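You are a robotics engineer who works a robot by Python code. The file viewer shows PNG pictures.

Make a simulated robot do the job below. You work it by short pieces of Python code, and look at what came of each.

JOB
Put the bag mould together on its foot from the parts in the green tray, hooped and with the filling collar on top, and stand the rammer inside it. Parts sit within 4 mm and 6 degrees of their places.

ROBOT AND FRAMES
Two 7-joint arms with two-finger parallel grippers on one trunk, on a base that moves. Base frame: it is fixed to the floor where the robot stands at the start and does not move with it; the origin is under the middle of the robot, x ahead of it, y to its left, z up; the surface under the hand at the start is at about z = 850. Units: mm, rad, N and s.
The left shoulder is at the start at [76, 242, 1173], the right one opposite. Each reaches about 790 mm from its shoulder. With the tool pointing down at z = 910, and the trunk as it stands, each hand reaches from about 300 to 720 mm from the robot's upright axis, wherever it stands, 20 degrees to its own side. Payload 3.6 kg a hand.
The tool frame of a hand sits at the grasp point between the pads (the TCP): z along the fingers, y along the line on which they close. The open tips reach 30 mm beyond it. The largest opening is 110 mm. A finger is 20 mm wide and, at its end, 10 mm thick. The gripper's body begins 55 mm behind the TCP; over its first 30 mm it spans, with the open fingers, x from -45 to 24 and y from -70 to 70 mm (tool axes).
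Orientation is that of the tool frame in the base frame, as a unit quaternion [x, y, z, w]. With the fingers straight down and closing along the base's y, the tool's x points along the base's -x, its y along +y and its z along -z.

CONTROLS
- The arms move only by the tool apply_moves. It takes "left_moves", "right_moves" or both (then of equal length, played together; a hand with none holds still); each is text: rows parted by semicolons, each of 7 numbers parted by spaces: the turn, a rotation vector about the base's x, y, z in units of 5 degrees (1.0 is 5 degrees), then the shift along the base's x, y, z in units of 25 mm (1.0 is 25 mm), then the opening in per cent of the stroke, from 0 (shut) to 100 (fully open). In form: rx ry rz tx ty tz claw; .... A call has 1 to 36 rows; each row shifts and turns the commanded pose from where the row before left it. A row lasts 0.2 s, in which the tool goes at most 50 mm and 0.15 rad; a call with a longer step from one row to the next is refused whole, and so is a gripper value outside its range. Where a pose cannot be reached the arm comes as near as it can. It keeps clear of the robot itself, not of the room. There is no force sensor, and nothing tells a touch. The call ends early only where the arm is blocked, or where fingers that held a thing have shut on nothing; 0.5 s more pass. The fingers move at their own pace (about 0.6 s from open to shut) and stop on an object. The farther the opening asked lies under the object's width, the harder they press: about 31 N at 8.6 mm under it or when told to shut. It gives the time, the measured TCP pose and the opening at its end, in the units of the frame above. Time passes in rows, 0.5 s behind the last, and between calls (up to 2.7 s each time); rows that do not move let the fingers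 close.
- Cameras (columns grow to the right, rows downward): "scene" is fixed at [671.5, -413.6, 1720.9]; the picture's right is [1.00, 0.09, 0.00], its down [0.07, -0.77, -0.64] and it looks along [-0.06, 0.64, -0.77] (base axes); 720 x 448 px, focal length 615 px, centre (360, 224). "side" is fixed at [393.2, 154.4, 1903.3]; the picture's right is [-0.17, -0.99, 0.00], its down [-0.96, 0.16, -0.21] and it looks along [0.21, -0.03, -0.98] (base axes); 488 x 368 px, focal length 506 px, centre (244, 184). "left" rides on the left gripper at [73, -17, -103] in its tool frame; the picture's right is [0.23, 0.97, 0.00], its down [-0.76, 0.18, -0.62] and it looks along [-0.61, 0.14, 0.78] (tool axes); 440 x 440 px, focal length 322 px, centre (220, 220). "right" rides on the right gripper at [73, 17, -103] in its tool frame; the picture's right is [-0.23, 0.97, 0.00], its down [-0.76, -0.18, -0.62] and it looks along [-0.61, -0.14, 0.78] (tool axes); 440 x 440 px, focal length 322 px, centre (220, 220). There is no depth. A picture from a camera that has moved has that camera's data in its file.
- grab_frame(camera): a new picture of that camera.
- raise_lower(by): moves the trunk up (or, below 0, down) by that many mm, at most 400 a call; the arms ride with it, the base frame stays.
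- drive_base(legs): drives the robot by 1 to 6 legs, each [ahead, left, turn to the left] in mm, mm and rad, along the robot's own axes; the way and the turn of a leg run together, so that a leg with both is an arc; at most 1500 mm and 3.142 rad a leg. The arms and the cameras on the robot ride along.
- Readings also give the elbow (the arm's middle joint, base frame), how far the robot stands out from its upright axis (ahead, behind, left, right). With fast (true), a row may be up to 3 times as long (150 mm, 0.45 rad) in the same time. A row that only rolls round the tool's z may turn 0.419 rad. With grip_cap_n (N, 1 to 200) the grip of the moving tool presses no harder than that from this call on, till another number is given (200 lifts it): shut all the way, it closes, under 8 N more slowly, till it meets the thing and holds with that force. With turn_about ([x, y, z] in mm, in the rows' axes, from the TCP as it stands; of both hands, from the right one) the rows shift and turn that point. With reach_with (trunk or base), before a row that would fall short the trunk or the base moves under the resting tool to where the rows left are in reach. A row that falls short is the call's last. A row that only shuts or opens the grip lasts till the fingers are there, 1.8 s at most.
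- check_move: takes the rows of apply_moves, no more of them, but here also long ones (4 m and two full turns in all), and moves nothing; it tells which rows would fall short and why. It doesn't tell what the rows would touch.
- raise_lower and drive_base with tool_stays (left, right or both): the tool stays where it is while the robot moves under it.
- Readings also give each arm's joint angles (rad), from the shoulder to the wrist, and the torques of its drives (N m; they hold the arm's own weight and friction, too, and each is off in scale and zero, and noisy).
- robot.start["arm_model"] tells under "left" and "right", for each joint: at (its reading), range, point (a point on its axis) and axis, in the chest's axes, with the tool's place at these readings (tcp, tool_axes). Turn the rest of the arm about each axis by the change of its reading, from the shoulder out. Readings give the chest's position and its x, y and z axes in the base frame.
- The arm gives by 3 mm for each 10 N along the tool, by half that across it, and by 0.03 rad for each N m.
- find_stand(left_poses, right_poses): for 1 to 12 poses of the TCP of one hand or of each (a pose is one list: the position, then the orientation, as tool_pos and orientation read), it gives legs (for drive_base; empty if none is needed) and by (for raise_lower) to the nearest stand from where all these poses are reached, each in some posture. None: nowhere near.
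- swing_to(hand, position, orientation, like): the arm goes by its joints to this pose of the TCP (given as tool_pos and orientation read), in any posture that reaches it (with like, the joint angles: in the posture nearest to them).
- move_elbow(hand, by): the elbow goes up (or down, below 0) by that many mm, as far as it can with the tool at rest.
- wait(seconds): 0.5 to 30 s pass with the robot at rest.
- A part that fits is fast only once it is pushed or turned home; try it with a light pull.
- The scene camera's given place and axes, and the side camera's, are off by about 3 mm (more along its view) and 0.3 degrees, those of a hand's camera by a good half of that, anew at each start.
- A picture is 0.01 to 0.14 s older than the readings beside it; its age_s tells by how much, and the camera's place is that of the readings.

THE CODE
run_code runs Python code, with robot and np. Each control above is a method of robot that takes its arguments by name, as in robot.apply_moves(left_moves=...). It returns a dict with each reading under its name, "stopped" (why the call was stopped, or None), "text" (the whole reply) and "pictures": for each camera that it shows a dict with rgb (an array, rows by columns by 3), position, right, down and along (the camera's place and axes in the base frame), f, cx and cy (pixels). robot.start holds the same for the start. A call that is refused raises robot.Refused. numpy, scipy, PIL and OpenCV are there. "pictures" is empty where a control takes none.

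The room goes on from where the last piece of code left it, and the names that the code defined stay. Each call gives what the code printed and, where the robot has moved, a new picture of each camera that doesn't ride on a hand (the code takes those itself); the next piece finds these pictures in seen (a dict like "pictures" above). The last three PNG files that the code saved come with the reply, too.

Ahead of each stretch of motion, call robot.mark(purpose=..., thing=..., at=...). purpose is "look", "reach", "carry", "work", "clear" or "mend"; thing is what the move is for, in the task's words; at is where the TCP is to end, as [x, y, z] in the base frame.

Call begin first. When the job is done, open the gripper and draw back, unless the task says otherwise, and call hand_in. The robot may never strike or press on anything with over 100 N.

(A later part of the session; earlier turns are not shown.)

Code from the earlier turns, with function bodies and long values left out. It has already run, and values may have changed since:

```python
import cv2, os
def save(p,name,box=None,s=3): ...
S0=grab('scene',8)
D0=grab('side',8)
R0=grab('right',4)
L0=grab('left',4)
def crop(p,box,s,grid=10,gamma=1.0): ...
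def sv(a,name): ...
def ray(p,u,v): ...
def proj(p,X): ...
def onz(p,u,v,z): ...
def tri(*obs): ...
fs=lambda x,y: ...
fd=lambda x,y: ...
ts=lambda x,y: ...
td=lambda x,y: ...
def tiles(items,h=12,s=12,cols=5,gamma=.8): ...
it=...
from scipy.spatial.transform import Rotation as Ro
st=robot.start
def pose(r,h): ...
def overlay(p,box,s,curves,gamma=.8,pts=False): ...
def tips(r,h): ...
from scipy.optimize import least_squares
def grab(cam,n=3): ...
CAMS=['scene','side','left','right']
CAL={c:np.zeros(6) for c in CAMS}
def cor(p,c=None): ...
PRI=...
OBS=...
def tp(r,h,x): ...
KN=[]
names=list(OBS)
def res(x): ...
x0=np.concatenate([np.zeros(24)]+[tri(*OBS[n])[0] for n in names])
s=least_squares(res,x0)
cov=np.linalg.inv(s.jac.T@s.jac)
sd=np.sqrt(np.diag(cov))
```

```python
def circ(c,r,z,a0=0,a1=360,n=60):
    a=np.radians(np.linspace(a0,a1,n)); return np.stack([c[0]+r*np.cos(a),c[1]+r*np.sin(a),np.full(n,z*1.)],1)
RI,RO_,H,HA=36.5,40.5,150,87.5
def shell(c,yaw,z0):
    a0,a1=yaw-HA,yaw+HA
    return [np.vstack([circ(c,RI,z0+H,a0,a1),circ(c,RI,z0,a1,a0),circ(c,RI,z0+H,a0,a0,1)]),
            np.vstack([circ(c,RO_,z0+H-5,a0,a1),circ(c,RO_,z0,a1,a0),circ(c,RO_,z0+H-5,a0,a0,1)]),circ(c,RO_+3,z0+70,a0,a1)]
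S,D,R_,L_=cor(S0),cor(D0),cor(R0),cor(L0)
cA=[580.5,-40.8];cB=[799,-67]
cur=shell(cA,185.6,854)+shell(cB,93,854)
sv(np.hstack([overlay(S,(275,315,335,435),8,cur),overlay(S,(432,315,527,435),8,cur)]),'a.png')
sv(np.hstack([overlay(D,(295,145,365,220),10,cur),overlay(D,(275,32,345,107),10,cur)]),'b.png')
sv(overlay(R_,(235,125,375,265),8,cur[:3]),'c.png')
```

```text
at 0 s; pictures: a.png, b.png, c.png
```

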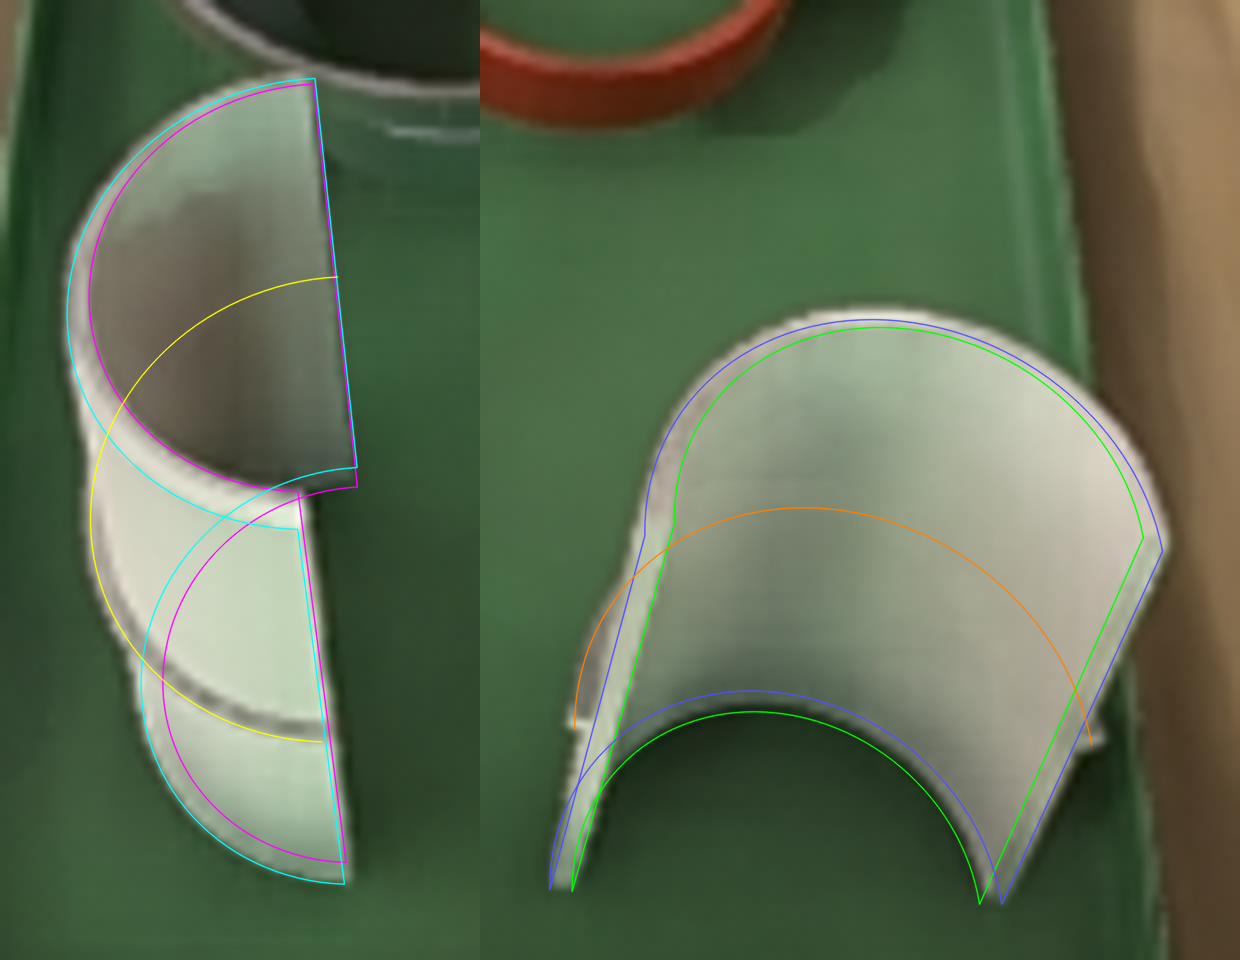

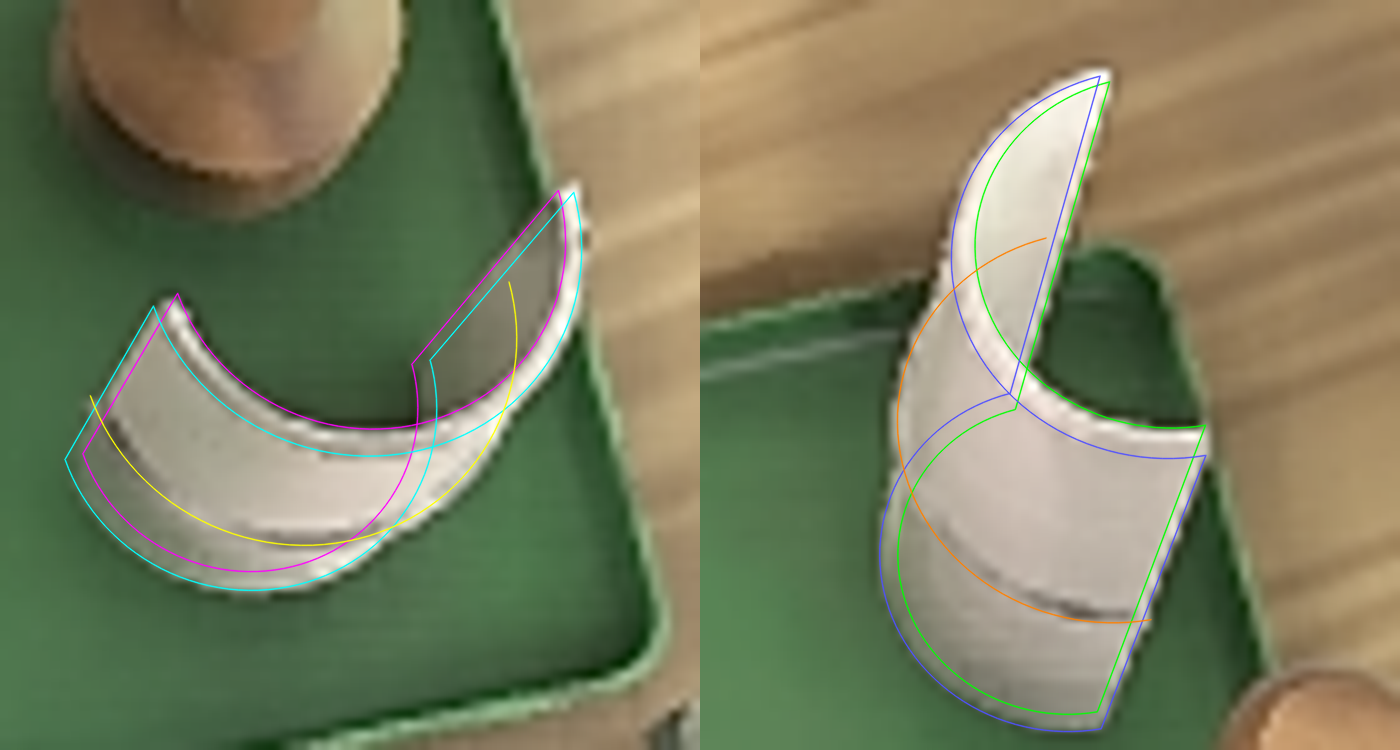

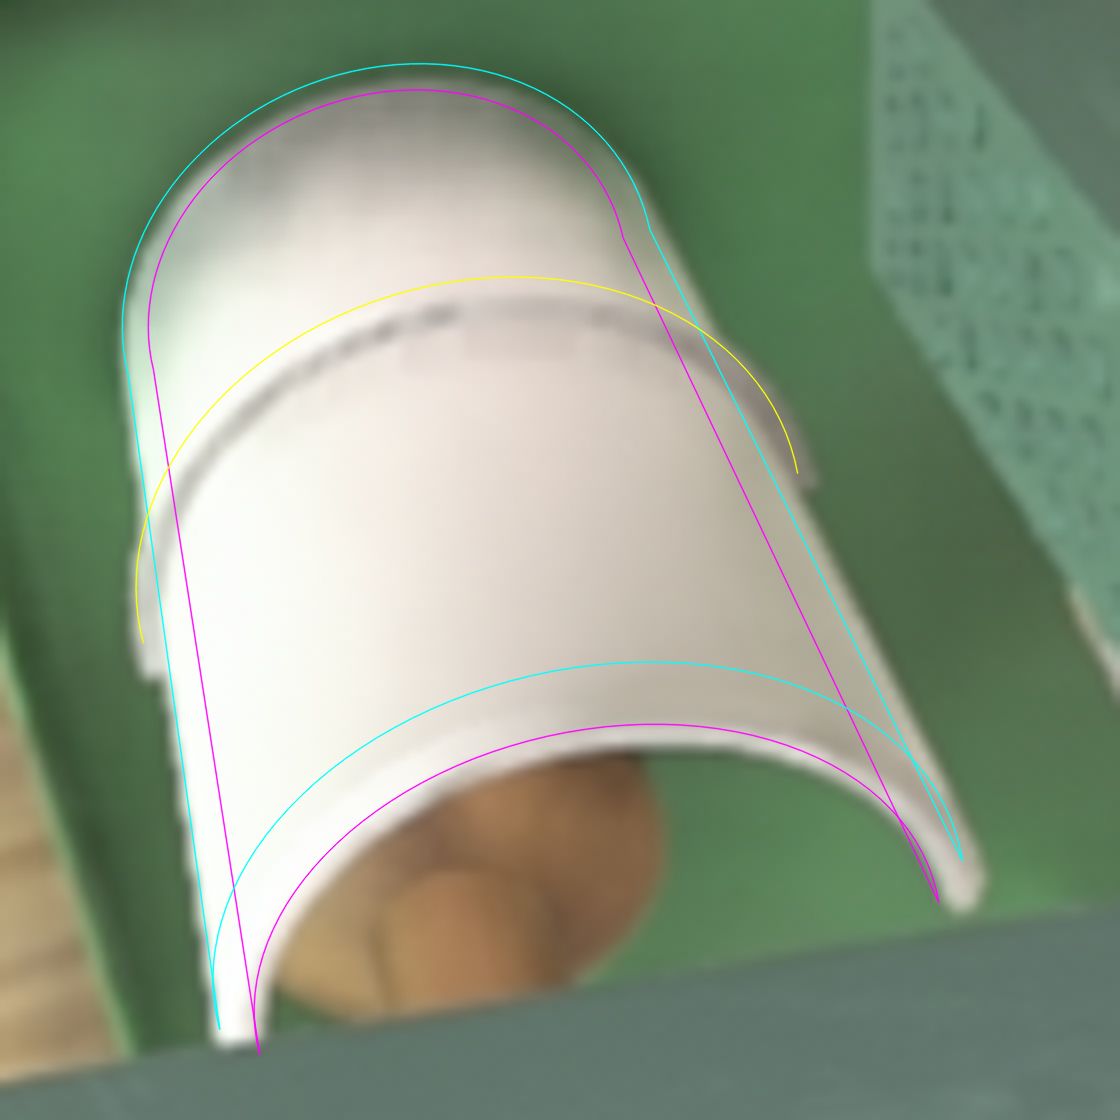

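```python
from scipy.ndimage import map_coordinates, gaussian_filter
def inside_fn(prof,ha):
    prof=np.array(prof,float);k=8;z0=prof[:,1].min()-1
    m=np.zeros((int((prof[:,1].max()-z0+1)*k)+2,int((prof[:,0].max()+1)*k)+2),np.uint8)
    cv2.fillPoly(m,[np.round((prof-[0,z0])*k).astype(np.int32)],1)
    m=cv2.erode(m,np.ones((3,3),np.uint8))
    def f(X):
        r=np.hypot(X[...,0],X[...,1]);i=np.round((X[...,2]-z0)*k).astype(int);j=np.round(r*k).astype(int)
        ok=(i>=0)&(i<m.shape[0])&(j<m.shape[1])
        o=np.zeros(r.shape,bool);o[ok]=m[i[ok],j[ok]]>0
        if ha<180:o&=np.abs(np.degrees(np.arctan2(X[...,1],X[...,0])))<ha-.15
        return o
    return f
def locpts(prof,ha,sm):
    # sm columns: seg i, t, angle fraction, kind (0 circle,1 meridian)
    prof=np.array(prof,float);i=sm[:,0].astype(int);a=np.radians(sm[:,2]*ha)
    p0,p1=prof[i],prof[(i+1)%len(prof)];q=p0+(p1-p0)*sm[:,1:2];d=p1-p0
    X=np.stack([q[:,0]*np.cos(a),q[:,0]*np.sin(a),q[:,1]],1)
    T=np.where(sm[:,3:4]==0,np.stack([-np.sin(a),np.cos(a),0*a],1),np.stack([d[:,0]*np.cos(a),d[:,0]*np.sin(a),d[:,1]],1))
    return X,T/np.linalg.norm(T,axis=1,keepdims=True)
def samples(p,prof,ha,t,R,creases=(),step=3,occ=()):
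    prof=np.array(prof,float);cam=R.inv().apply(p['position']-t);sm=[]
    for i,(r,z) in enumerate(prof):
        if r>1:
            n=int(r*np.radians(2*ha)/step)
            sm+=[(i,0,a,0) for a in (np.arange(n)+.5)/n*2-1]
        q=prof[(i+1)%len(prof)];d=q-prof[i];L=np.hypot(*d);n=int(L/step)
        if n<1 or (r<1 and q[0]<1): continue
        angs=[-1,1] if ha<180 else []
        if abs(d[1])>1e-6:
            c=(r+d[0]/d[1]*(cam[2]-z))/np.hypot(cam[0],cam[1])
            if abs(c)<1:
                for s_ in(1,-1):
                    a=(np.degrees(np.arctan2(cam[1],cam[0])+s_*np.arccos(c))+180)%360-180
                    if abs(a)<ha: angs.append(a/ha)
        sm+=[(i,(k+.5)/n,a,1) for a in angs for k in range(n)]
    sm=np.array(sm,float);X,T=locpts(prof,ha,sm);f=inside_fn(prof,ha)
    d=cam-X;d/=np.linalg.norm(d,axis=1,keepdims=True)
    ss=np.arange(.7,300,.8)
    vis=~f(X[:,None]+d[:,None]*ss[None,:,None]).any(1)
    sil=~f(X[:,None]-d[:,None]*np.arange(.3,5,.3)[None,:,None]).any(1)
    k=vis&(sil|(np.isin(sm[:,0],creases)&(sm[:,3]==0)))
    sm,X,d=sm[k],X[k],d[k]
    W=t+R.apply(X);dw=R.apply(d);k=np.ones(len(sm),bool)
    dist=np.linalg.norm(p['position']-W,axis=1)
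    for o in occ:
        s2=np.arange(2,420,2.)
        k&=~(o(W[:,None]+dw[:,None]*s2[None,:,None])&(s2[None]<dist[:,None]-15)).any(1)
    uv=proj(p,W);hh,ww=p['rgb'].shape[:2]
    k&=(uv[:,0]>3)&(uv[:,0]<ww-3)&(uv[:,1]>3)&(uv[:,1]<hh-3)&((W-p['position'])@p['along']>20)
    return sm[k]
def occ_of(prof,ha,t,R):
    f=inside_fn(prof,ha);M=R.as_matrix()
    return lambda W:f((W-t)@M)
def occ_hand(t,R,op):
    M=R.as_matrix()
    def f(W):
        X=(W-t)@M;x,y,z=X[...,0],np.abs(X[...,1]),X[...,2]
        return ((np.abs(x)<14)&(y>op/2-3)&(y<op/2+14+np.clip(20-z,0,80)*.15)&(z<33)&(z>-60))|((x>-47)&(x<27)&(y<75)&(z<-53)&(z>-260))
    return f
def Rz(a): return Ro.from_euler('z',a,degrees=True)
G=dict(ri=36.5,ro=40.5,H=150,ha=88,zb=71,rb=43.5,ch=6,
 f_ro=49.5,f_ri=45,f_h=16,f_rd=33.3,f_hd=12,
 h_ri=42,h_ro=46,h_h=22,
 c_ro=72,c_h=72,c_lip=6,c_rt=36,c_zt=22,c_rs=46,c_t=3,
 r_r=33,r_h=30,r_h2=45,r_rs=13.5,r_k0=238,r_rk=19,r_k1=256,r_H=273,r_rt=13)
def model(kind,g=None):
    g=g or G
    if kind=='shell': return [(g['ri'],0),(g['ro'],0),(g['ro'],g['zb']-8),(g['rb'],g['zb']-3),(g['rb'],g['zb']),(g['ro'],g['zb']),(g['ro'],g['H']-g['ch']),(g['ri']+2,g['H']),(g['ri'],g['H'])],g['ha'],()
    if kind=='foot': return [(0,-2),(g['f_ro'],-2),(g['f_ro'],0),(g['f_ro'],g['f_h']),(g['f_ri'],g['f_h']),(41.3,8),(41.3,0),(35.7,0),(35.7,6),(g['f_rd'],g['f_hd']),(0,g['f_hd'])],180,(3,4,9)
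    if kind=='hoop': return [(g['h_ri']+2,0),(g['h_ro'],0),(g['h_ro'],g['h_h']),(g['h_ri'],g['h_h']),(g['h_ri'],6)],180,()
    if kind=='collar': return [(g['c_rs']-2,0),(g['c_rs'],0),(g['c_rs'],g['c_zt']+6),(g['c_ro'],g['c_h']-g['c_lip']),(g['c_ro'],g['c_h']),(g['c_ro']-g['c_t'],g['c_h']),(g['c_ro']-g['c_t'],g['c_h']-g['c_lip']),(g['c_rt'],g['c_zt']),(g['c_rt'],g['c_zt']-3),(42,g['c_zt']-3)],180,(5,6,7)
    if kind=='rammer': return [(0,0),(g['r_r'],0),(g['r_r'],g['r_h']),(g['r_rs'],g['r_h2']),(g['r_rs'],g['r_k0']),(g['r_rk'],g['r_k1']),(g['r_rt'],g['r_H']),(0,g['r_H'])],180,()
def wpts(p,kind,t,R,occ=(),step=3):
    prof,ha,cr=model(kind);sm=samples(p,prof,ha,np.array(t,float),R,cr,step,occ)
    if kind=='foot': sm=sm[np.isin(sm[:,0],cr)&(sm[:,3]==0)]
    if not len(sm): return np.zeros((0,3))
    return t+R.apply(locpts(prof,ha,sm)[0])
OBJ={'A':('shell',[581,-40.8,854],Rz(185.6)),'B':('shell',[799,-67,854],Rz(93)),'foot':('foot',[746.8,361,862],Rz(0)),'hoop':('hoop',[763,133.8,854],Rz(0)),'collar':('collar',[584.7,105.4,854],Rz(0)),'rammer':('rammer',[653,-46.5,854],Rz(0))}
def allp(p): return [wpts(p,*o) for o in OBJ.values()]
cs,cd=allp(S),allp(D)
sv(np.hstack([overlay(S,(385,160,490,245),8,cs,.7,True),overlay(D,(70,98,175,183),8,cd,.7,True)]),'a.png')
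sv(overlay(S,(275,240,515,448),6,cs,.7,True),'b.png')
sv(overlay(D,(190,70,370,230),8,cd,.8,True),'c.png')
```

```text
at 0 s; pictures: a.png, b.png, c.png
```

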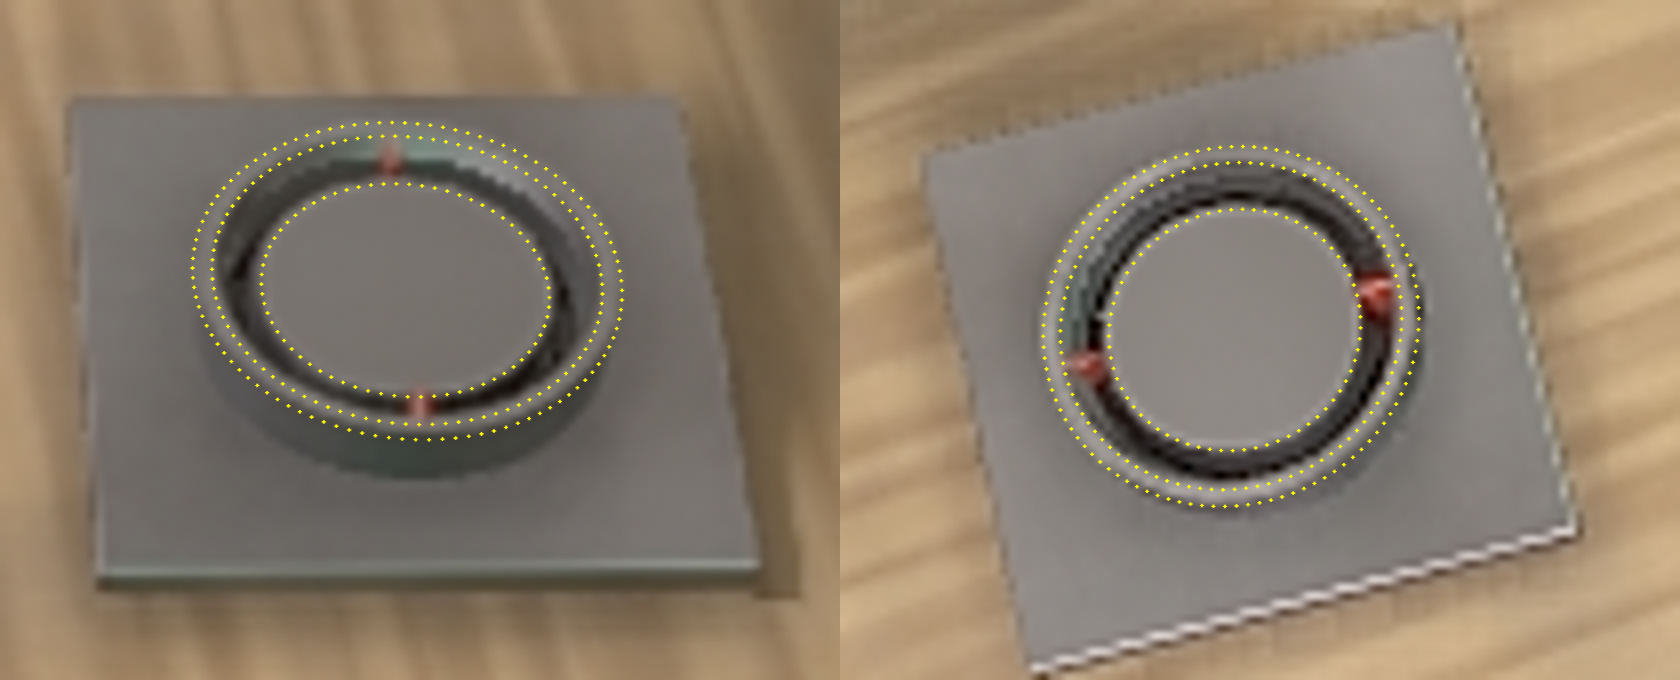

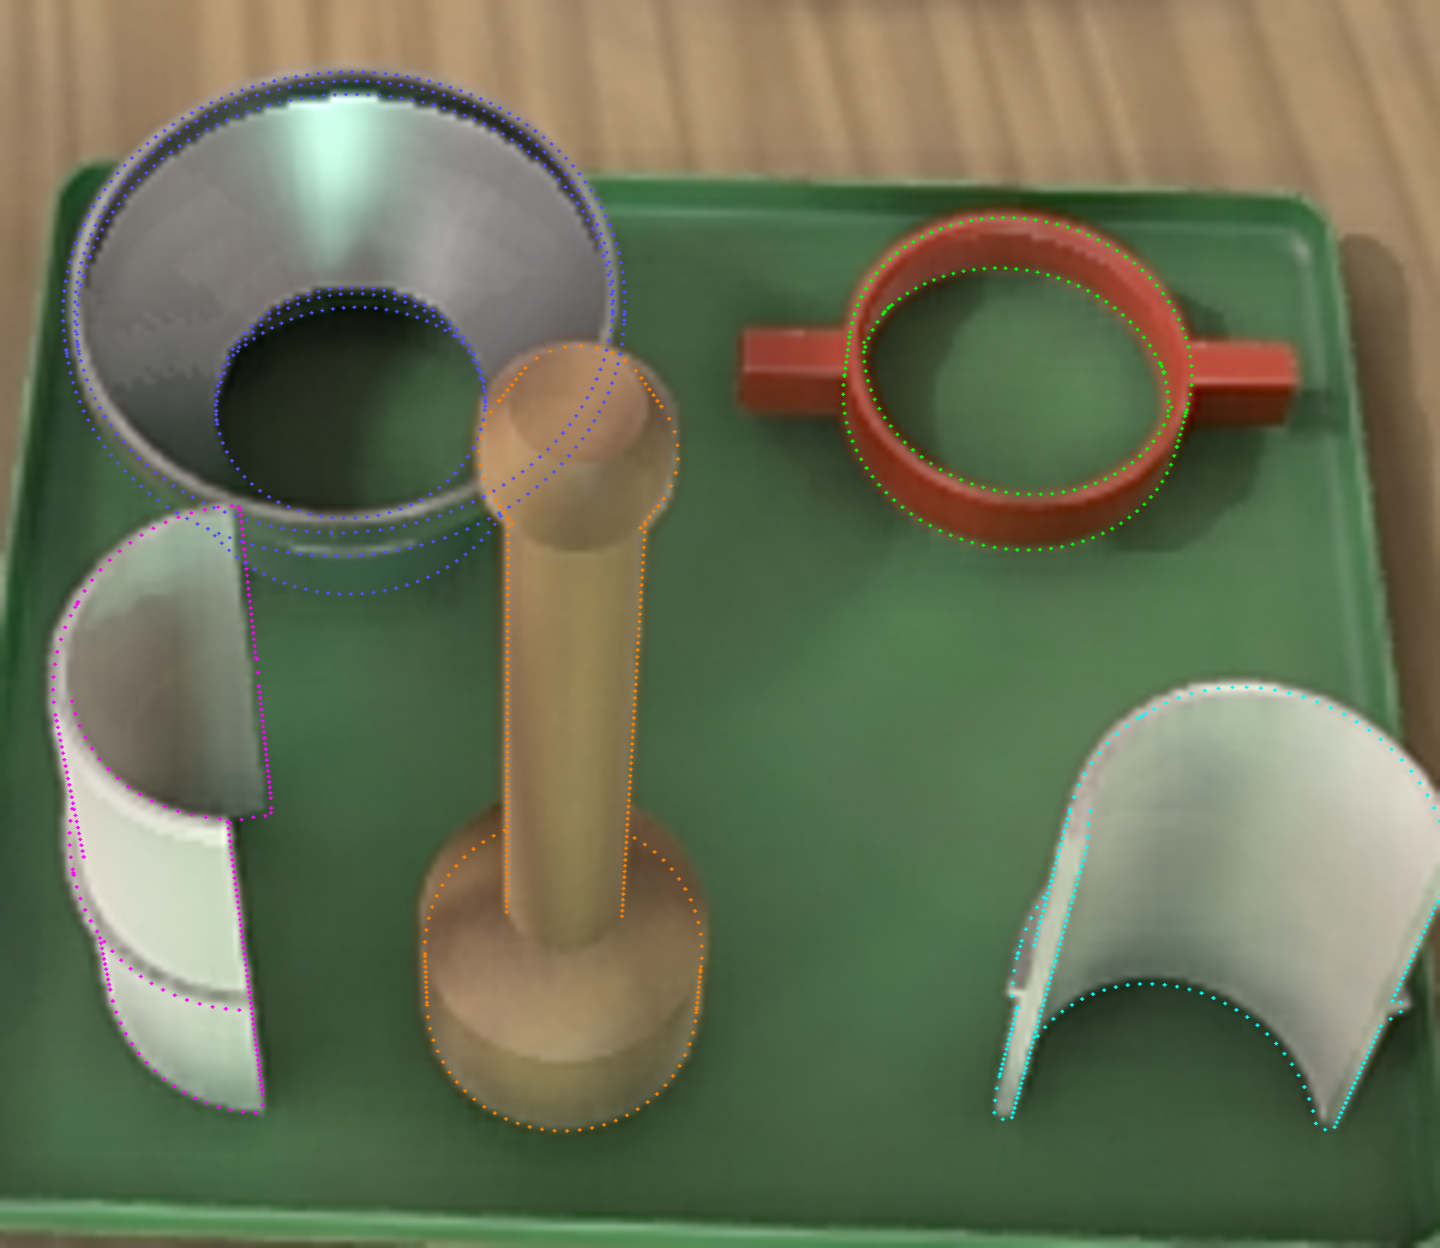

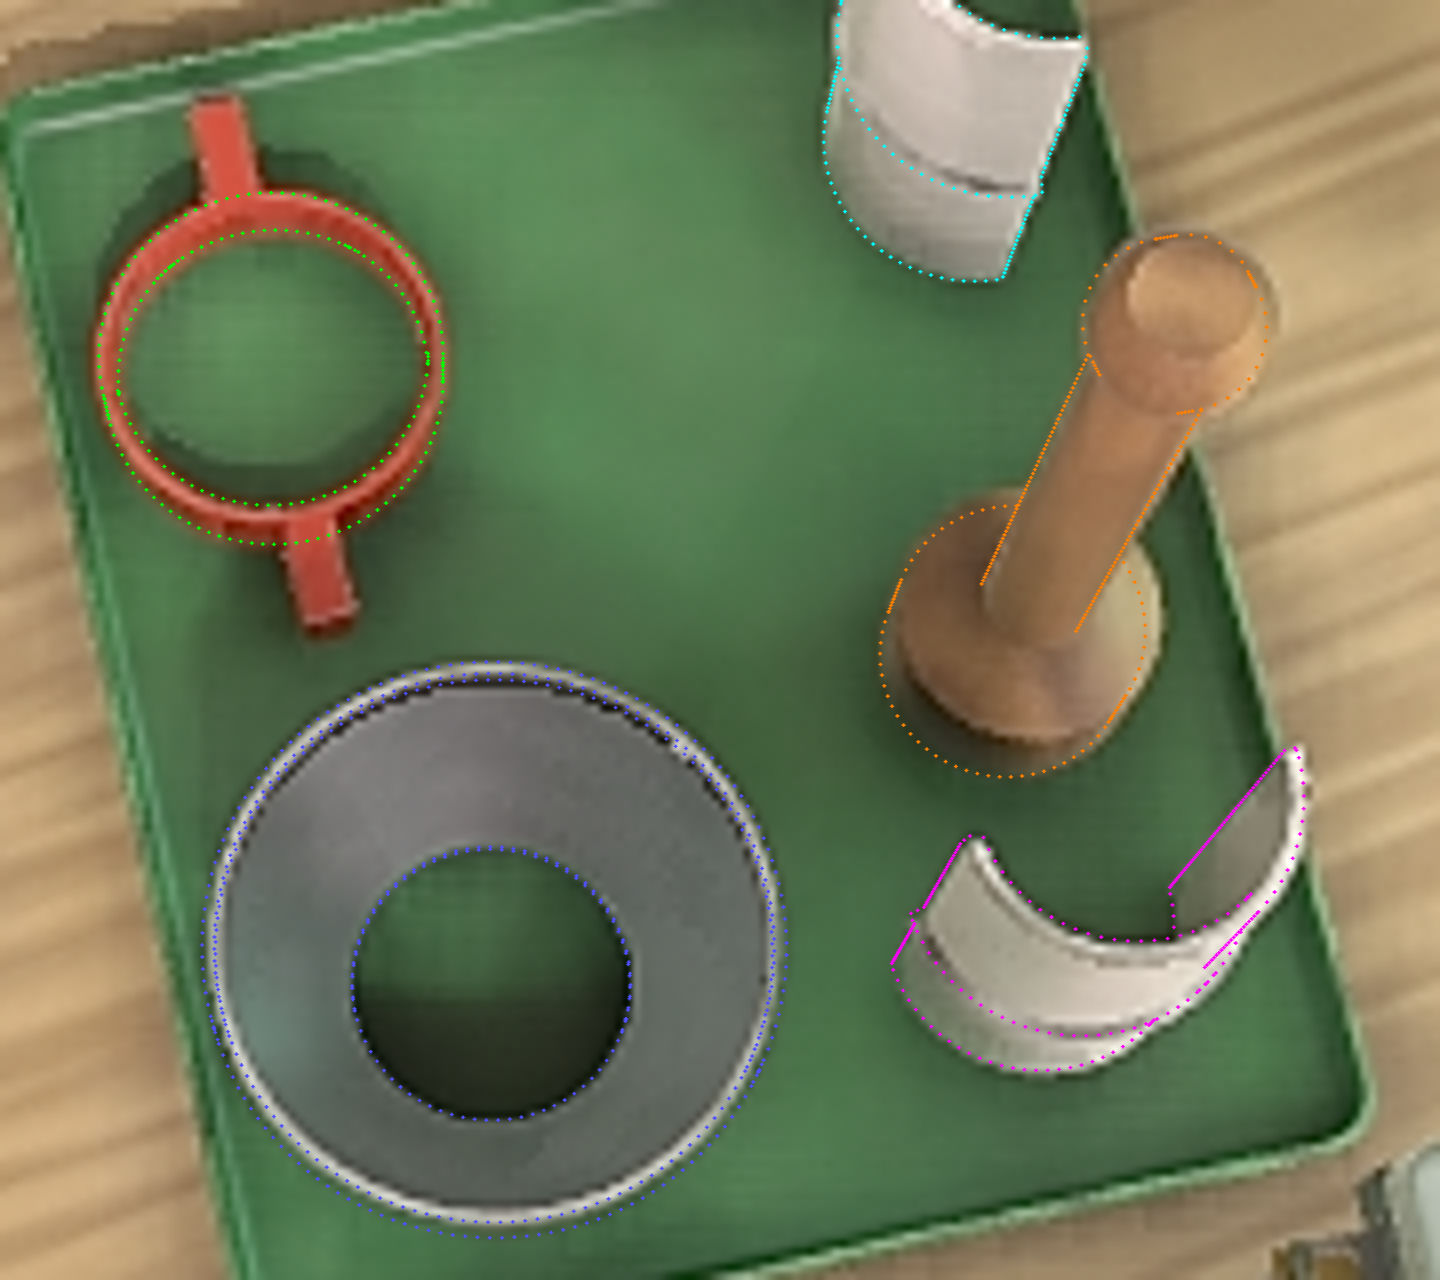

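```python
G.update(f_h=19,f_hd=13,f_ro=48.7,f_ri=44.6,f_rd=33.7,h_h=24,h_ro=46.5,r_h=45,r_h2=57,zb=73,c_ro=71,rb=44)
V={k:np.array([float(v)]) for k,v in G.items()}
PR={k:(V[k].copy(),np.array([2.])) for k in G}
for c in CAMS: V['cam_'+c]=CAL[c].copy();PR['cam_'+c]=(np.zeros(6),PRI[c])
def var(n,v,sd): V[n]=np.array(v,float).ravel();PR[n]=(V[n].copy(),np.ones(len(V[n]))*sd)
var('zt',[854],2);var('A',[581,-40.8,185.6],10);var('B',[799,-67,93],10);var('foot',[746.8,361],10);var('zf',[862],3)
var('hoop',[763,133.8],10);var('collar',[584.7,105.4],10);var('rammer',[653,-46.5],10)
def gg(V): return {k:V[k][0] for k in G}
def camv(p,V=None): return cor(p,(V or globals()['V'])['cam_'+p['name']])
PF={'A':('shell',lambda V:(np.r_[V['A'][:2],V['zt']],Rz(V['A'][2]))),'B':('shell',lambda V:(np.r_[V['B'][:2],V['zt']],Rz(V['B'][2]))),
'foot':('foot',lambda V:(np.r_[V['foot'],V['zf']],Rz(0))),'hoop':('hoop',lambda V:(np.r_[V['hoop'],V['zt']],Rz(0))),
'collar':('collar',lambda V:(np.r_[V['collar'],V['zt']],Rz(0))),'rammer':('rammer',lambda V:(np.r_[V['rammer'],V['zt']],Rz(0)))}
def occ_n(n):
    k,f=PF[n];prof,ha,_=model(k,gg(V));return occ_of(prof,ha,*f(V))
def vsamples(p,n,occ,step=3):
    kind,f=PF[n];t,R=f(V);q=camv(p);prof,ha,cr=model(kind,gg(V))
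    sm=samples(q,prof,ha,t,R,cr,step,[occ_n(o) if isinstance(o,str) else o for o in occ if o!=n])
    if kind=='foot': sm=sm[np.isin(sm[:,0],cr)&(sm[:,3]==0)]
    if kind=='collar': sm=sm[np.isin(sm[:,0],CEDG)]
    return sm,q,prof,ha,t,R
CEDG=(4,5,6,7)
def measure(p,n,occ,rng,thr=5):
    sm,q,prof,ha,t,R=vsamples(p,n,occ)
    if not len(sm): return None
    X,T=locpts(prof,ha,sm);uv=proj(q,t+R.apply(X));d=proj(q,t+R.apply(X+.1*T))-uv
    nr=np.stack([-d[:,1],d[:,0]],1);nr/=np.linalg.norm(nr,axis=1,keepdims=True)
    if 'sm' not in p: p['sm']=gaussian_filter(p['rgb'],(.5,.5,0))
    ss=np.arange(-rng-.3,rng+.31,.1);Q=uv[:,None]+nr[:,None]*ss[None,:,None]
    I=np.stack([map_coordinates(p['sm'][...,c],[Q[...,1]-.5,Q[...,0]-.5],order=3,mode='nearest') for c in range(3)],-1)
    g=np.linalg.norm(np.gradient(I,axis=1),axis=-1)*10
    pk=np.zeros_like(g);pk[:,1:-1]=g[:,1:-1]*((g[:,1:-1]>=g[:,2:])&(g[:,1:-1]>g[:,:-2]))
    j=(pk*np.exp(-.5*(ss/rng)**2)).argmax(1);ii=np.arange(len(j));k=pk[ii,j]>thr
    if not k.any(): return None
    return (p,n,sm[k],Q[ii,j][k],nr[k])
def eres(m,V):
    p,n,sm,tg,nr=m;kind,f=PF[n];t,R=f(V);prof,ha,_=model(kind,gg(V))
    return ((proj(camv(p,V),t+R.apply(locpts(prof,ha,sm)[0]))-tg)*nr).sum(1)
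def fit(views,free,rngs=(2,1.5,1.2),extra=None,verbose=True,sig=1.):
    for rng in rngs:
        ms=[measure(p,n,occ,rng*(1 if p['name'] in('scene','side') else 1.8)) for p,ns,occ in views for n in ns];ms=[m for m in ms if m]
        idx=np.cumsum([0]+[len(V[k]) for k in free])
        def unp(x):
            W=dict(V)
            for k,a,b in zip(free,idx,idx[1:]): W[k]=x[a:b]
            return W
        def f(x):
            W=unp(x);e=np.concatenate([eres(m,W) for m in ms]);c=.35*rng
            e=np.sign(e)*c*np.sqrt(np.log1p((e/c)**2))
            r=[e/sig]+[(W[k]-PR[k][0])/PR[k][1] for k in free]
            if extra: r.append(extra(W))
            return np.concatenate(r)
        s=least_squares(f,np.concatenate([V[k] for k in free]),max_nfev=12);V.update({k:v.copy() for k,v in unp(s.x).items()})
    if verbose:
        sd=np.sqrt(np.diag(np.linalg.inv(s.jac.T@s.jac)))
        print('; '.join(f"{k} {V[k]}±{sd[a:b]}" for k,a,b in zip(free,idx,idx[1:])))
        print([(m[0]['name'],m[1],len(m[2]),round(float(np.median(np.abs(eres(m,V)))),2)) for m in ms])
for n in ('h1','h2','h3','k1','k2'): var('p_'+n,tri(*[(cor(p),uv) for p,uv in OBS[n]])[0],20)
var('fplate',[5.5,74],5)
def extra0(W):
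    r=[]
    for n in('h1','h2','h3','k1','k2'):
        for p,uv in OBS[n]: r.append((proj(camv(p,W),W['p_'+n])[0]-uv)/.35)
    for n,sx,sy in(('c1',-1,1),('c2',1,1),('c3',1,-1),('c4',-1,-1)):
        X=np.r_[W['foot'],W['zf']]+Rz(W['fplate'][0]).apply([sx*W['fplate'][1],sy*W['fplate'][1],0])
        for p,uv in OBS[n]: r.append((proj(camv(p,W),X)[0]-uv)/.45)
    for p,Y,uv in KN: r.append((proj(camv(p,W),Y)[0]-uv)/.8)
    r.append(np.array([W['p_h1'][2]-W['p_h2'][2],W['p_h3'][2]-W['p_h2'][2]])/.3)
    return np.concatenate(r)
al=list(PF)
VIEWS=[(S0,al,al),(D0,al,al),(R0,['A'],[occ_hand(*pose(st,'right'),110)])]
FREE0=['cam_'+c for c in CAMS]+['zt','zf','A','B','foot','hoop','collar','rammer','fplate']+['p_'+n for n in('h1','h2','h3','k1','k2')]+[k for k in G if k not in('c_rs',)]
import time;t0=time.time()
fit(VIEWS,FREE0,extra=extra0);print(time.time()-t0)
def show(p,ns,box,s,occ=(),gamma=.8):
    cur=[]
    for n in ns:
        sm,q,prof,ha,t,R=vsamples(p,n,occ)
        cur.append(t+R.apply(locpts(prof,ha,sm)[0]) if len(sm) else np.zeros((0,3)))
    return overlay(camv(p),box,s,cur,gamma,True)
sv(np.hstack([show(S0,al,(385,160,490,245),8,al),show(D0,al,(70,98,175,183),8,al)]),'a.png')
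sv(show(S0,al,(275,240,525,448),6,al),'b.png')
sv(show(R0,['A'],(235,125,375,265),7),'c.png')
```

```text
cam_scene [-0.11  1.03 -1.97 -0.07  0.13  0.1 ]±[1.22 1.26 1.58 0.07 0.07 0.08]; cam_side [ 0.99  0.99  1.1  -0.1  -0.04 -0.03]±[1.34 1.5  1.63 0.09 0.08 0.1 ]; cam_left [-0.47  0.13  0.9   0.01 -0.08  0.16]±[1.23 1.21 1.5  0.13 0.12 0.12]; cam_right [ 2.46 -0.52  1.26  0.05  0.02 -0.1 ]±[0.95 0.97 1.34 0.13 0.13 0.15]; zt [854.74]±[1.05]; zf [860.72]±[1.25]; A [580.79 -40.28 187.19]±[0.66 0.66 0.22]; B [800.02 -66.09  92.94]±[0.93 0.85 0.33]; foot [746.57 362.45]±[0.91 1.03]; hoop [762.15 134.63]±[0.85 0.84]; collar [584.71 106.09]±[0.61 0.66]; rammer [653.12 -46.32]±[0.71 0.71]; fplate [ 5.4  74.29]±[0.2  0.26]; p_h1 [390.08 465.53 865.8 ]±[0.96 1.29 1.6 ]; p_h2 [585.08 514.75 865.79]±[1.   1.37 1.59]; p_h3 [535.79 709.61 865.77]±[1.2  2.13 1.62]; p_k1 [742.47 401.74 875.89]±[1.09 1.44 1.88]; p_k2 [749.52 323.29 878.02]±[1.04 1.3  1.8 ]; ri [36.98]±[0.17]; ro [41.17]±[0.16]; H [149.35]±[0.6]; ha [87.34]±[0.35]; zb [73.84]±[0.66]; rb [44.5]±[0.22]; ch [4.72]±[0.89]; f_ro [48.71]±[0.19]; f_ri [44.4]±[0.19]; f_h [18.53]±[0.55]; f_rd [34.28]±[0.21]; f_hd [13.28]±[0.63]; h_ri [41.85]±[0.26]; h_ro [46.62]±[0.24]; h_h [21.59]±[0.86]; c_ro [70.45]±[0.26]; c_h [71.92]±[0.64]; c_lip [8.68]±[0.65]; c_rt [36.25]±[0.21]; c_zt [20.6]±[0.74]; c_t [1.08]±[0.26]; r_r [33.84]±[0.19]; r_h [44.12]±[1.12]; r_h2 [57.]±[2.]; r_rs [14.09]±[0.11]; r_k0 [237.14]±[1.86]; r_rk [20.12]±[0.29]; r_k1 [254.55]±[1.16]; r_H [272.78]±[1.69]; r_rt [14.03]±[0.9]
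[('scene', 'A', 229, 0.11), ('scene', 'B', 232, 0.1), ('scene', 'foot', 261, 0.1), ('scene', 'hoop', 204, 0.32), ('scene', 'collar', 351, 0.38), ('scene', 'rammer', 248, 0.19), ('side', 'A', 232, 0.12), ('side', 'B', 230, 0.11), ('side', 'foot', 264, 0.11), ('side', 'hoop', 211, 0.3), ('side', 'collar', 406, 0.3), ('side', 'rammer', 246, 0.18), ('right', 'A', 169, 0.15)]
10.06110429763794
at 0 s; pictures: a.png, b.png, c.png
```

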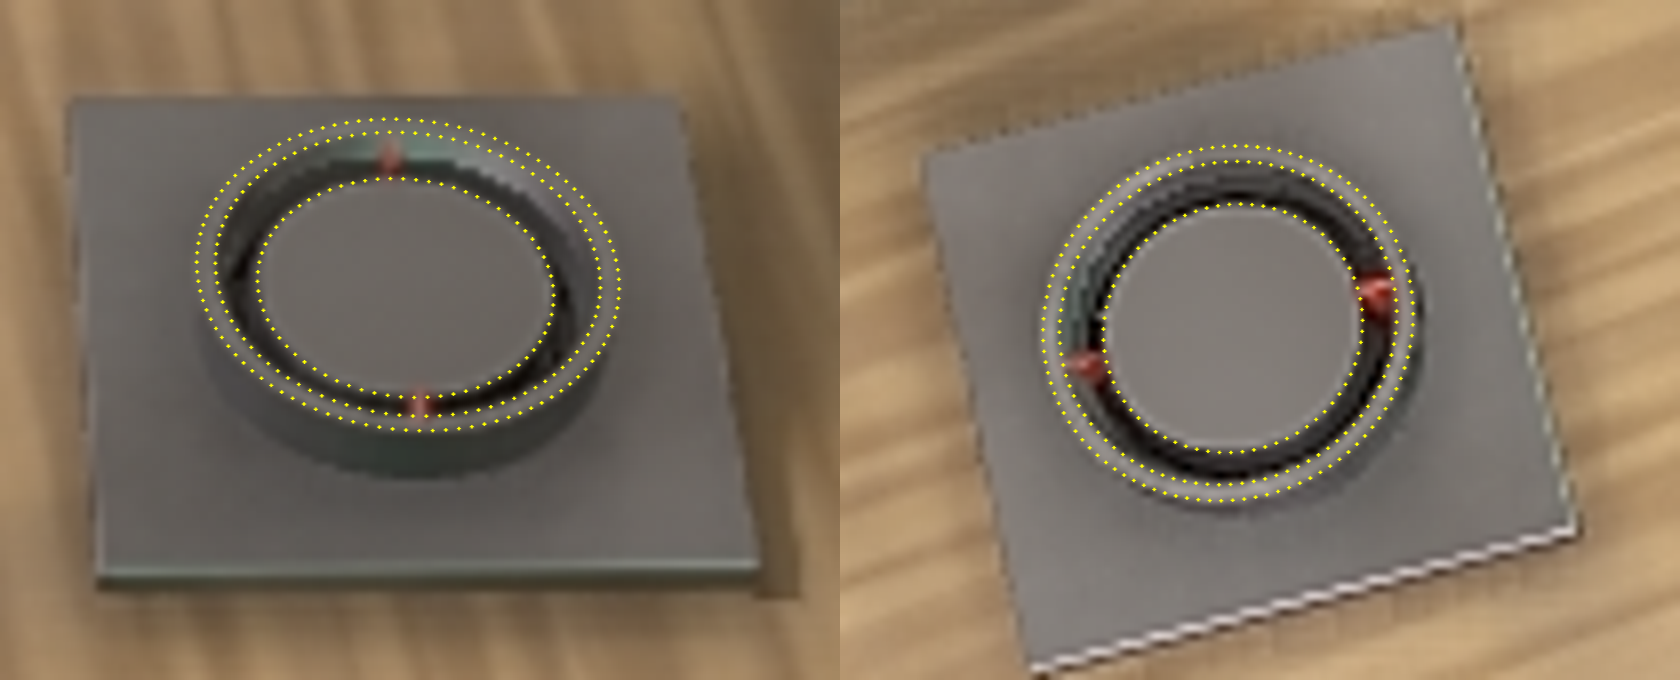

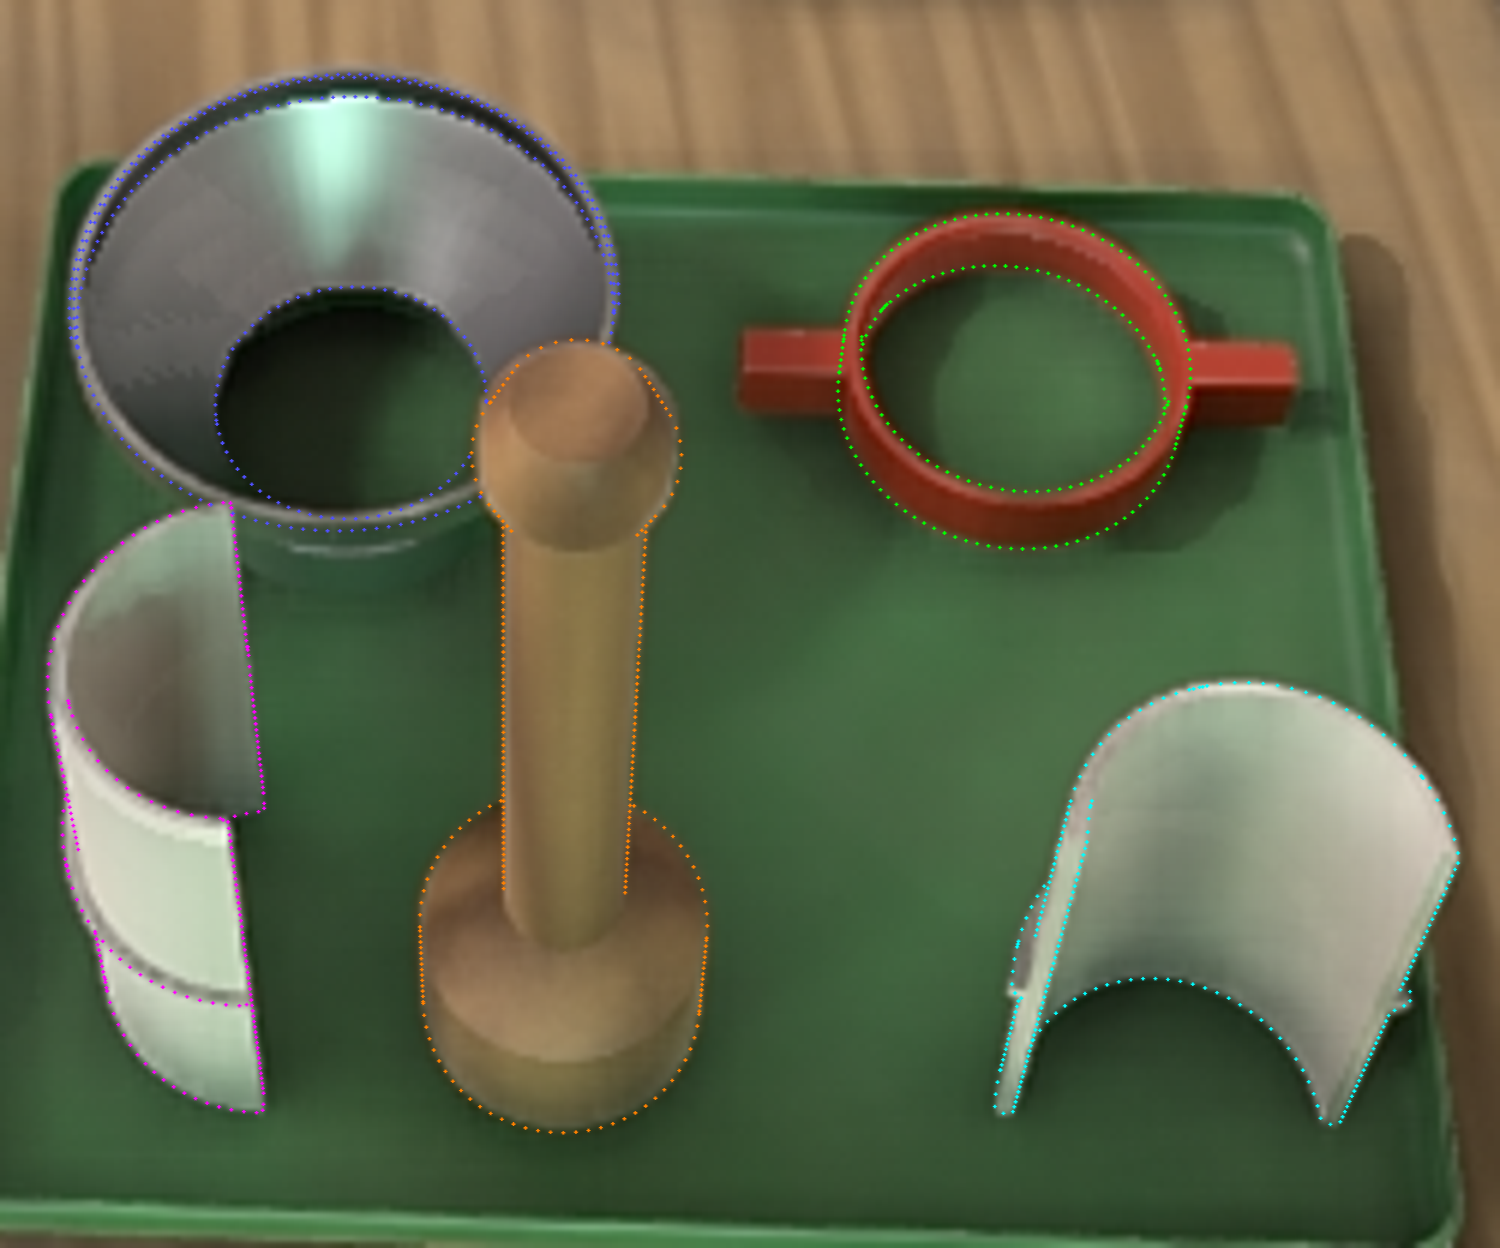

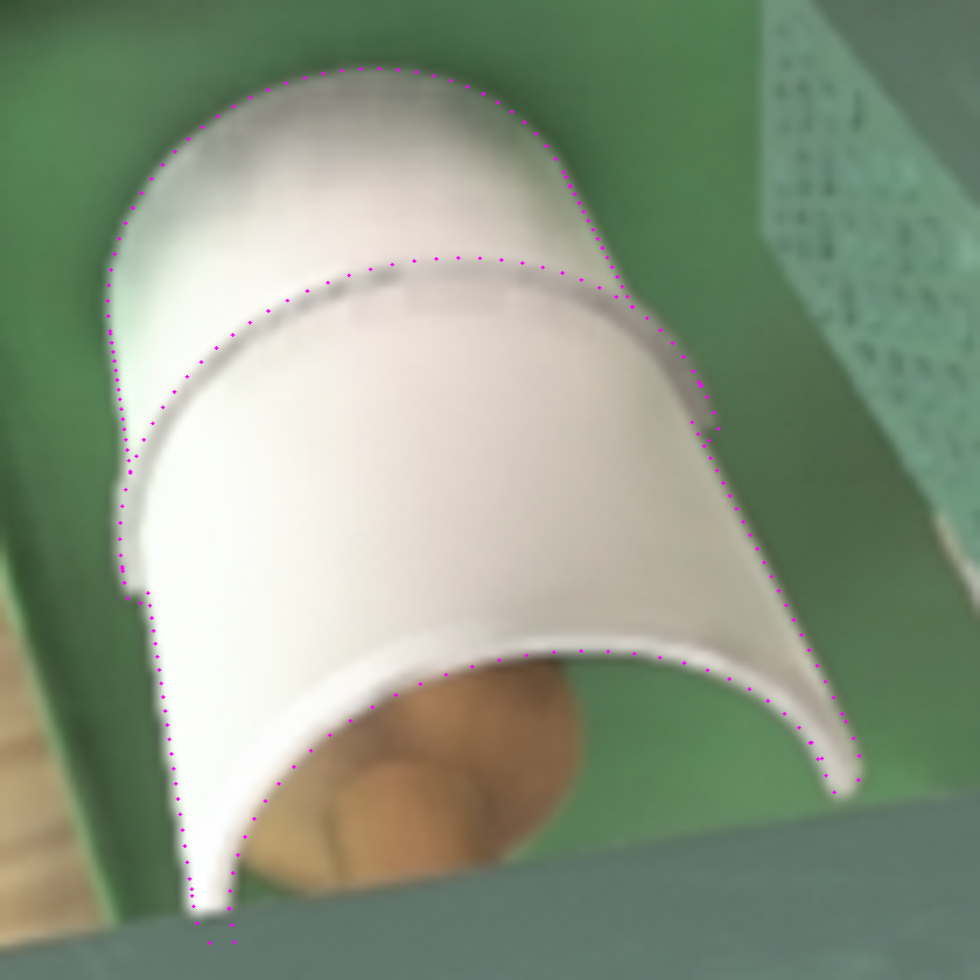

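```python
D=camv(D0);S=camv(S0)
for uv in [(246,360),(300,343),(340,339),(365,345),(378,362)]: print(uv,onz(D,*uv,100),onz(D,*uv,300))
for uv in [(150,366),(400,248)]: print('edge',onz(D,*uv,850))
for uv in [(0,124),(312,2)]: print('wall',onz(D,*uv,850))
DOWN=Ro.from_quat([0,1,0,0])
def ori(yaw,tilt=0,tdir=0):
    # tool down, turned by yaw; fingers leaned by tilt toward the horizontal direction tdir
    return Ro.from_rotvec(np.radians(tilt)*np.array([np.sin(np.radians(tdir)),-np.cos(np.radians(tdir)),0]))*Rz(yaw)*DOWN
print(ori(0,30,0).apply([0,0,1]))
def u(a): return np.array([np.cos(np.radians(a)),np.sin(np.radians(a))])
def pz(xy,z): return np.r_[xy[:2],z]
F=V['foot']
KEY=[(pz(V['A'][:2]+39*u(187.2),989),ori(-82.8)),(pz(F+39*u(185.4),995),ori(-84.6)),
(pz(V['B'][:2]+39*u(93),989),ori(3)),(pz(V['B'][:2]+39*u(93),1060),ori(3)),(pz(F+39*u(5.4),1060),ori(-84.6)),
(pz(V['hoop'],887),ori(3)),(pz(F,1060),ori(3)),
(pz(V['collar']+65*u(120),918),ori(210,33,300)),(pz(F+65*u(180),1090),ori(270,33,0)),
(pz(V['rammer'],1105),ori(-10,30,-10)),(pz(F,1335),ori(10,30,10))]
pl=[list(map(float,np.r_[t,R.as_quat()])) for t,R in KEY]
print(robot.find_stand(left_poses=pl)['text']);print(robot.find_stand(right_poses=pl)['text'])
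AM=st['arm_model']
def fk(h,q,full=False):
    m=AM[h];R=np.eye(3);t=np.zeros(3);pts=[];axs=[]
    for i in range(7):
        p=np.array(m['point'][i]);a=np.array(m['axis'][i]);a=a/np.linalg.norm(a);pts.append(R@p+t);axs.append(R@a)
        Q=cv2.Rodrigues(a*(q[i]-m['at'][i]))[0];t=R@(p-Q@p)+t;R=R@Q
    o=(R@np.array(m['tcp'])+t,R@np.array(m['tool_axes']).T)
    return o+(np.array(pts),np.array(axs)) if full else o
for h in('left','right'):
    q=np.array(AM[h]['at'])
    for e in(.035,.3,.6,1,2,2.5):
        q[3]=e;p=fk(h,q,True)[2];print(h,e,np.linalg.norm(p[5]-p[1]))
```

```text
(246, 360) [164.16 186.3  100.  ] [189.48 182.67 300.  ]
(300, 343) [187.88  -4.87 100.  ] [210.57  12.71 300.  ]
(340, 339) [ 177.92 -142.29  100.  ] [ 201.72 -109.46  300.  ]
(365, 345) [ 144.43 -222.38  100.  ] [ 171.94 -180.66  300.  ]
(378, 362) [  83.1  -253.94  100.  ] [ 117.41 -208.71  300.  ]
edge [279.65 361.69 850.  ]
edge [ 423.62 -178.88  850.  ]
wall [832.05 619.7  850.  ]
wall [1007.11 -108.7   850.  ]
[ 0.5   0.   -0.87]
legs: [[75.0, 75.0, 0.0], [0.0, 0.0, -1.047]]
by: 100.0
legs: [[75.0, 150.0, 0.0], [0.0, 0.0, 1.047]]
by: 0.0
left 0.035 600.9316881304705
left 0.3 601.9930994825984
left 0.6 590.4854660064353
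left 1 554.6371139070793
left 2 373.8119517938832
left 2.5 245.60501378206547
right 0.035 600.9028658111331
right 0.3 601.9593003945698
right 0.6 590.4468364676314
right 1 554.5935597934265
right 2 373.7650586441979
right 2.5 245.5623244456983
at 0 s; pictures: scene, side
```

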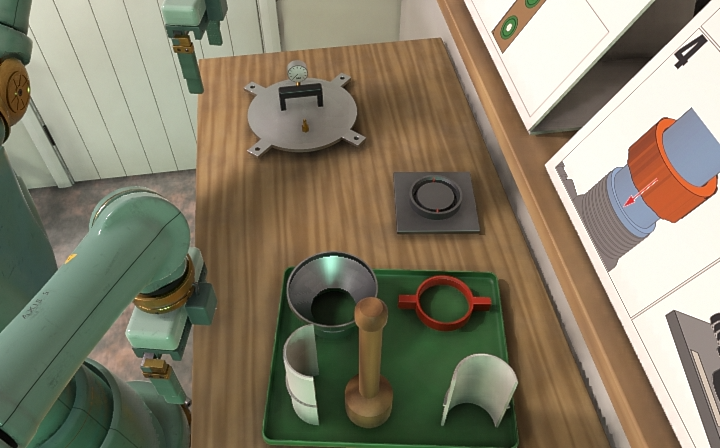

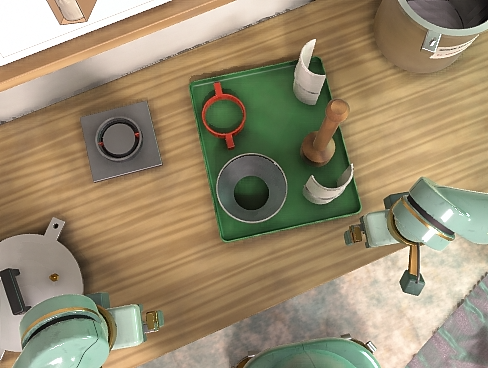

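```python
def rows_of(t0,R0,seq):
    out=[]
    for t,R,c in seq:
        rv=np.degrees((R*R0.inv()).as_rotvec())/5;d=(np.array(t)-t0)/25
        out.append(' '.join(f'{x:.4f}' for x in (*rv,*d))+f' {c:.1f}');t0,R0=np.array(t),R
    return '; '.join(out)
def chk(seq,bx,by,th):
    b0=np.array(st['robot x, y, heading']);Q=Rz(np.degrees(b0[2])-th)
    s2=[(Q.apply(t-np.array([bx,by,0]))+[b0[0],b0[1],0],Q*R,50) for t,R in seq]
    return robot.check_move(left_moves=rows_of(*pose(st,'left'),s2))['text']
gA=V['A'][:2]+39*u(187.2);gB=V['B'][:2]+39*u(93);pA=F+39*u(185.4);pB=F+39*u(5.4)
s1=[(pz(gA,1060),ori(-82.8)),(pz(gA,989),ori(-82.8)),(pz(gA,1085),ori(-82.8)),(pz(pA,1085),ori(-84.6)),(pz(pA,995),ori(-84.6)),(pz(pA,1070),ori(-84.6)),
(pz(gB,1070),ori(3)),(pz(gB,989),ori(3)),(pz(gB,1050),ori(3)),(pz(pB+[25,0],1050),ori(-84.6)),(pz(pB,995),ori(-84.6)),(pz(pB,1070),ori(-84.6)),
(pz(V['hoop'],1050),ori(3)),(pz(V['hoop'],887),ori(3)),(pz(V['hoop'],1060),ori(3)),(pz(F,1060),ori(5)),(pz(F,967),ori(5)),(pz(F,1060),ori(5))]
s2=[(pz(F,1060),ori(5)),(pz(V['collar']+95*u(95),980),ori(5,33,275)),(pz(V['collar']+65*u(95),918),ori(5,33,275)),(pz(V['collar']+65*u(95),1100),ori(5,33,275)),
(pz(F+65*u(125),1100),ori(35,33,305)),(pz(F+65*u(125),1055),ori(35,33,305)),(pz(F+100*u(125),1130),ori(35,33,305)),
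(pz(V['rammer']-30*u(-15),1180),ori(-15,20,-15)),(pz(V['rammer'],1105),ori(-15,20,-15)),(pz(V['rammer'],1335),ori(-15,20,-15)),(pz(F,1335),ori(15,20,15)),(pz(F,1125),ori(15,20,15))]
for b in[(45,53,-45),(50,35,-40)]:
    print(b);print(chk(s1,*b));print(chk(s2,*b))
```

```text
(45, 53, -45)
every row is in reach
every row is in reach
(50, 35, -40)
every row is in reach
every row is in reach
at 0 s; pictures: scene, side
```

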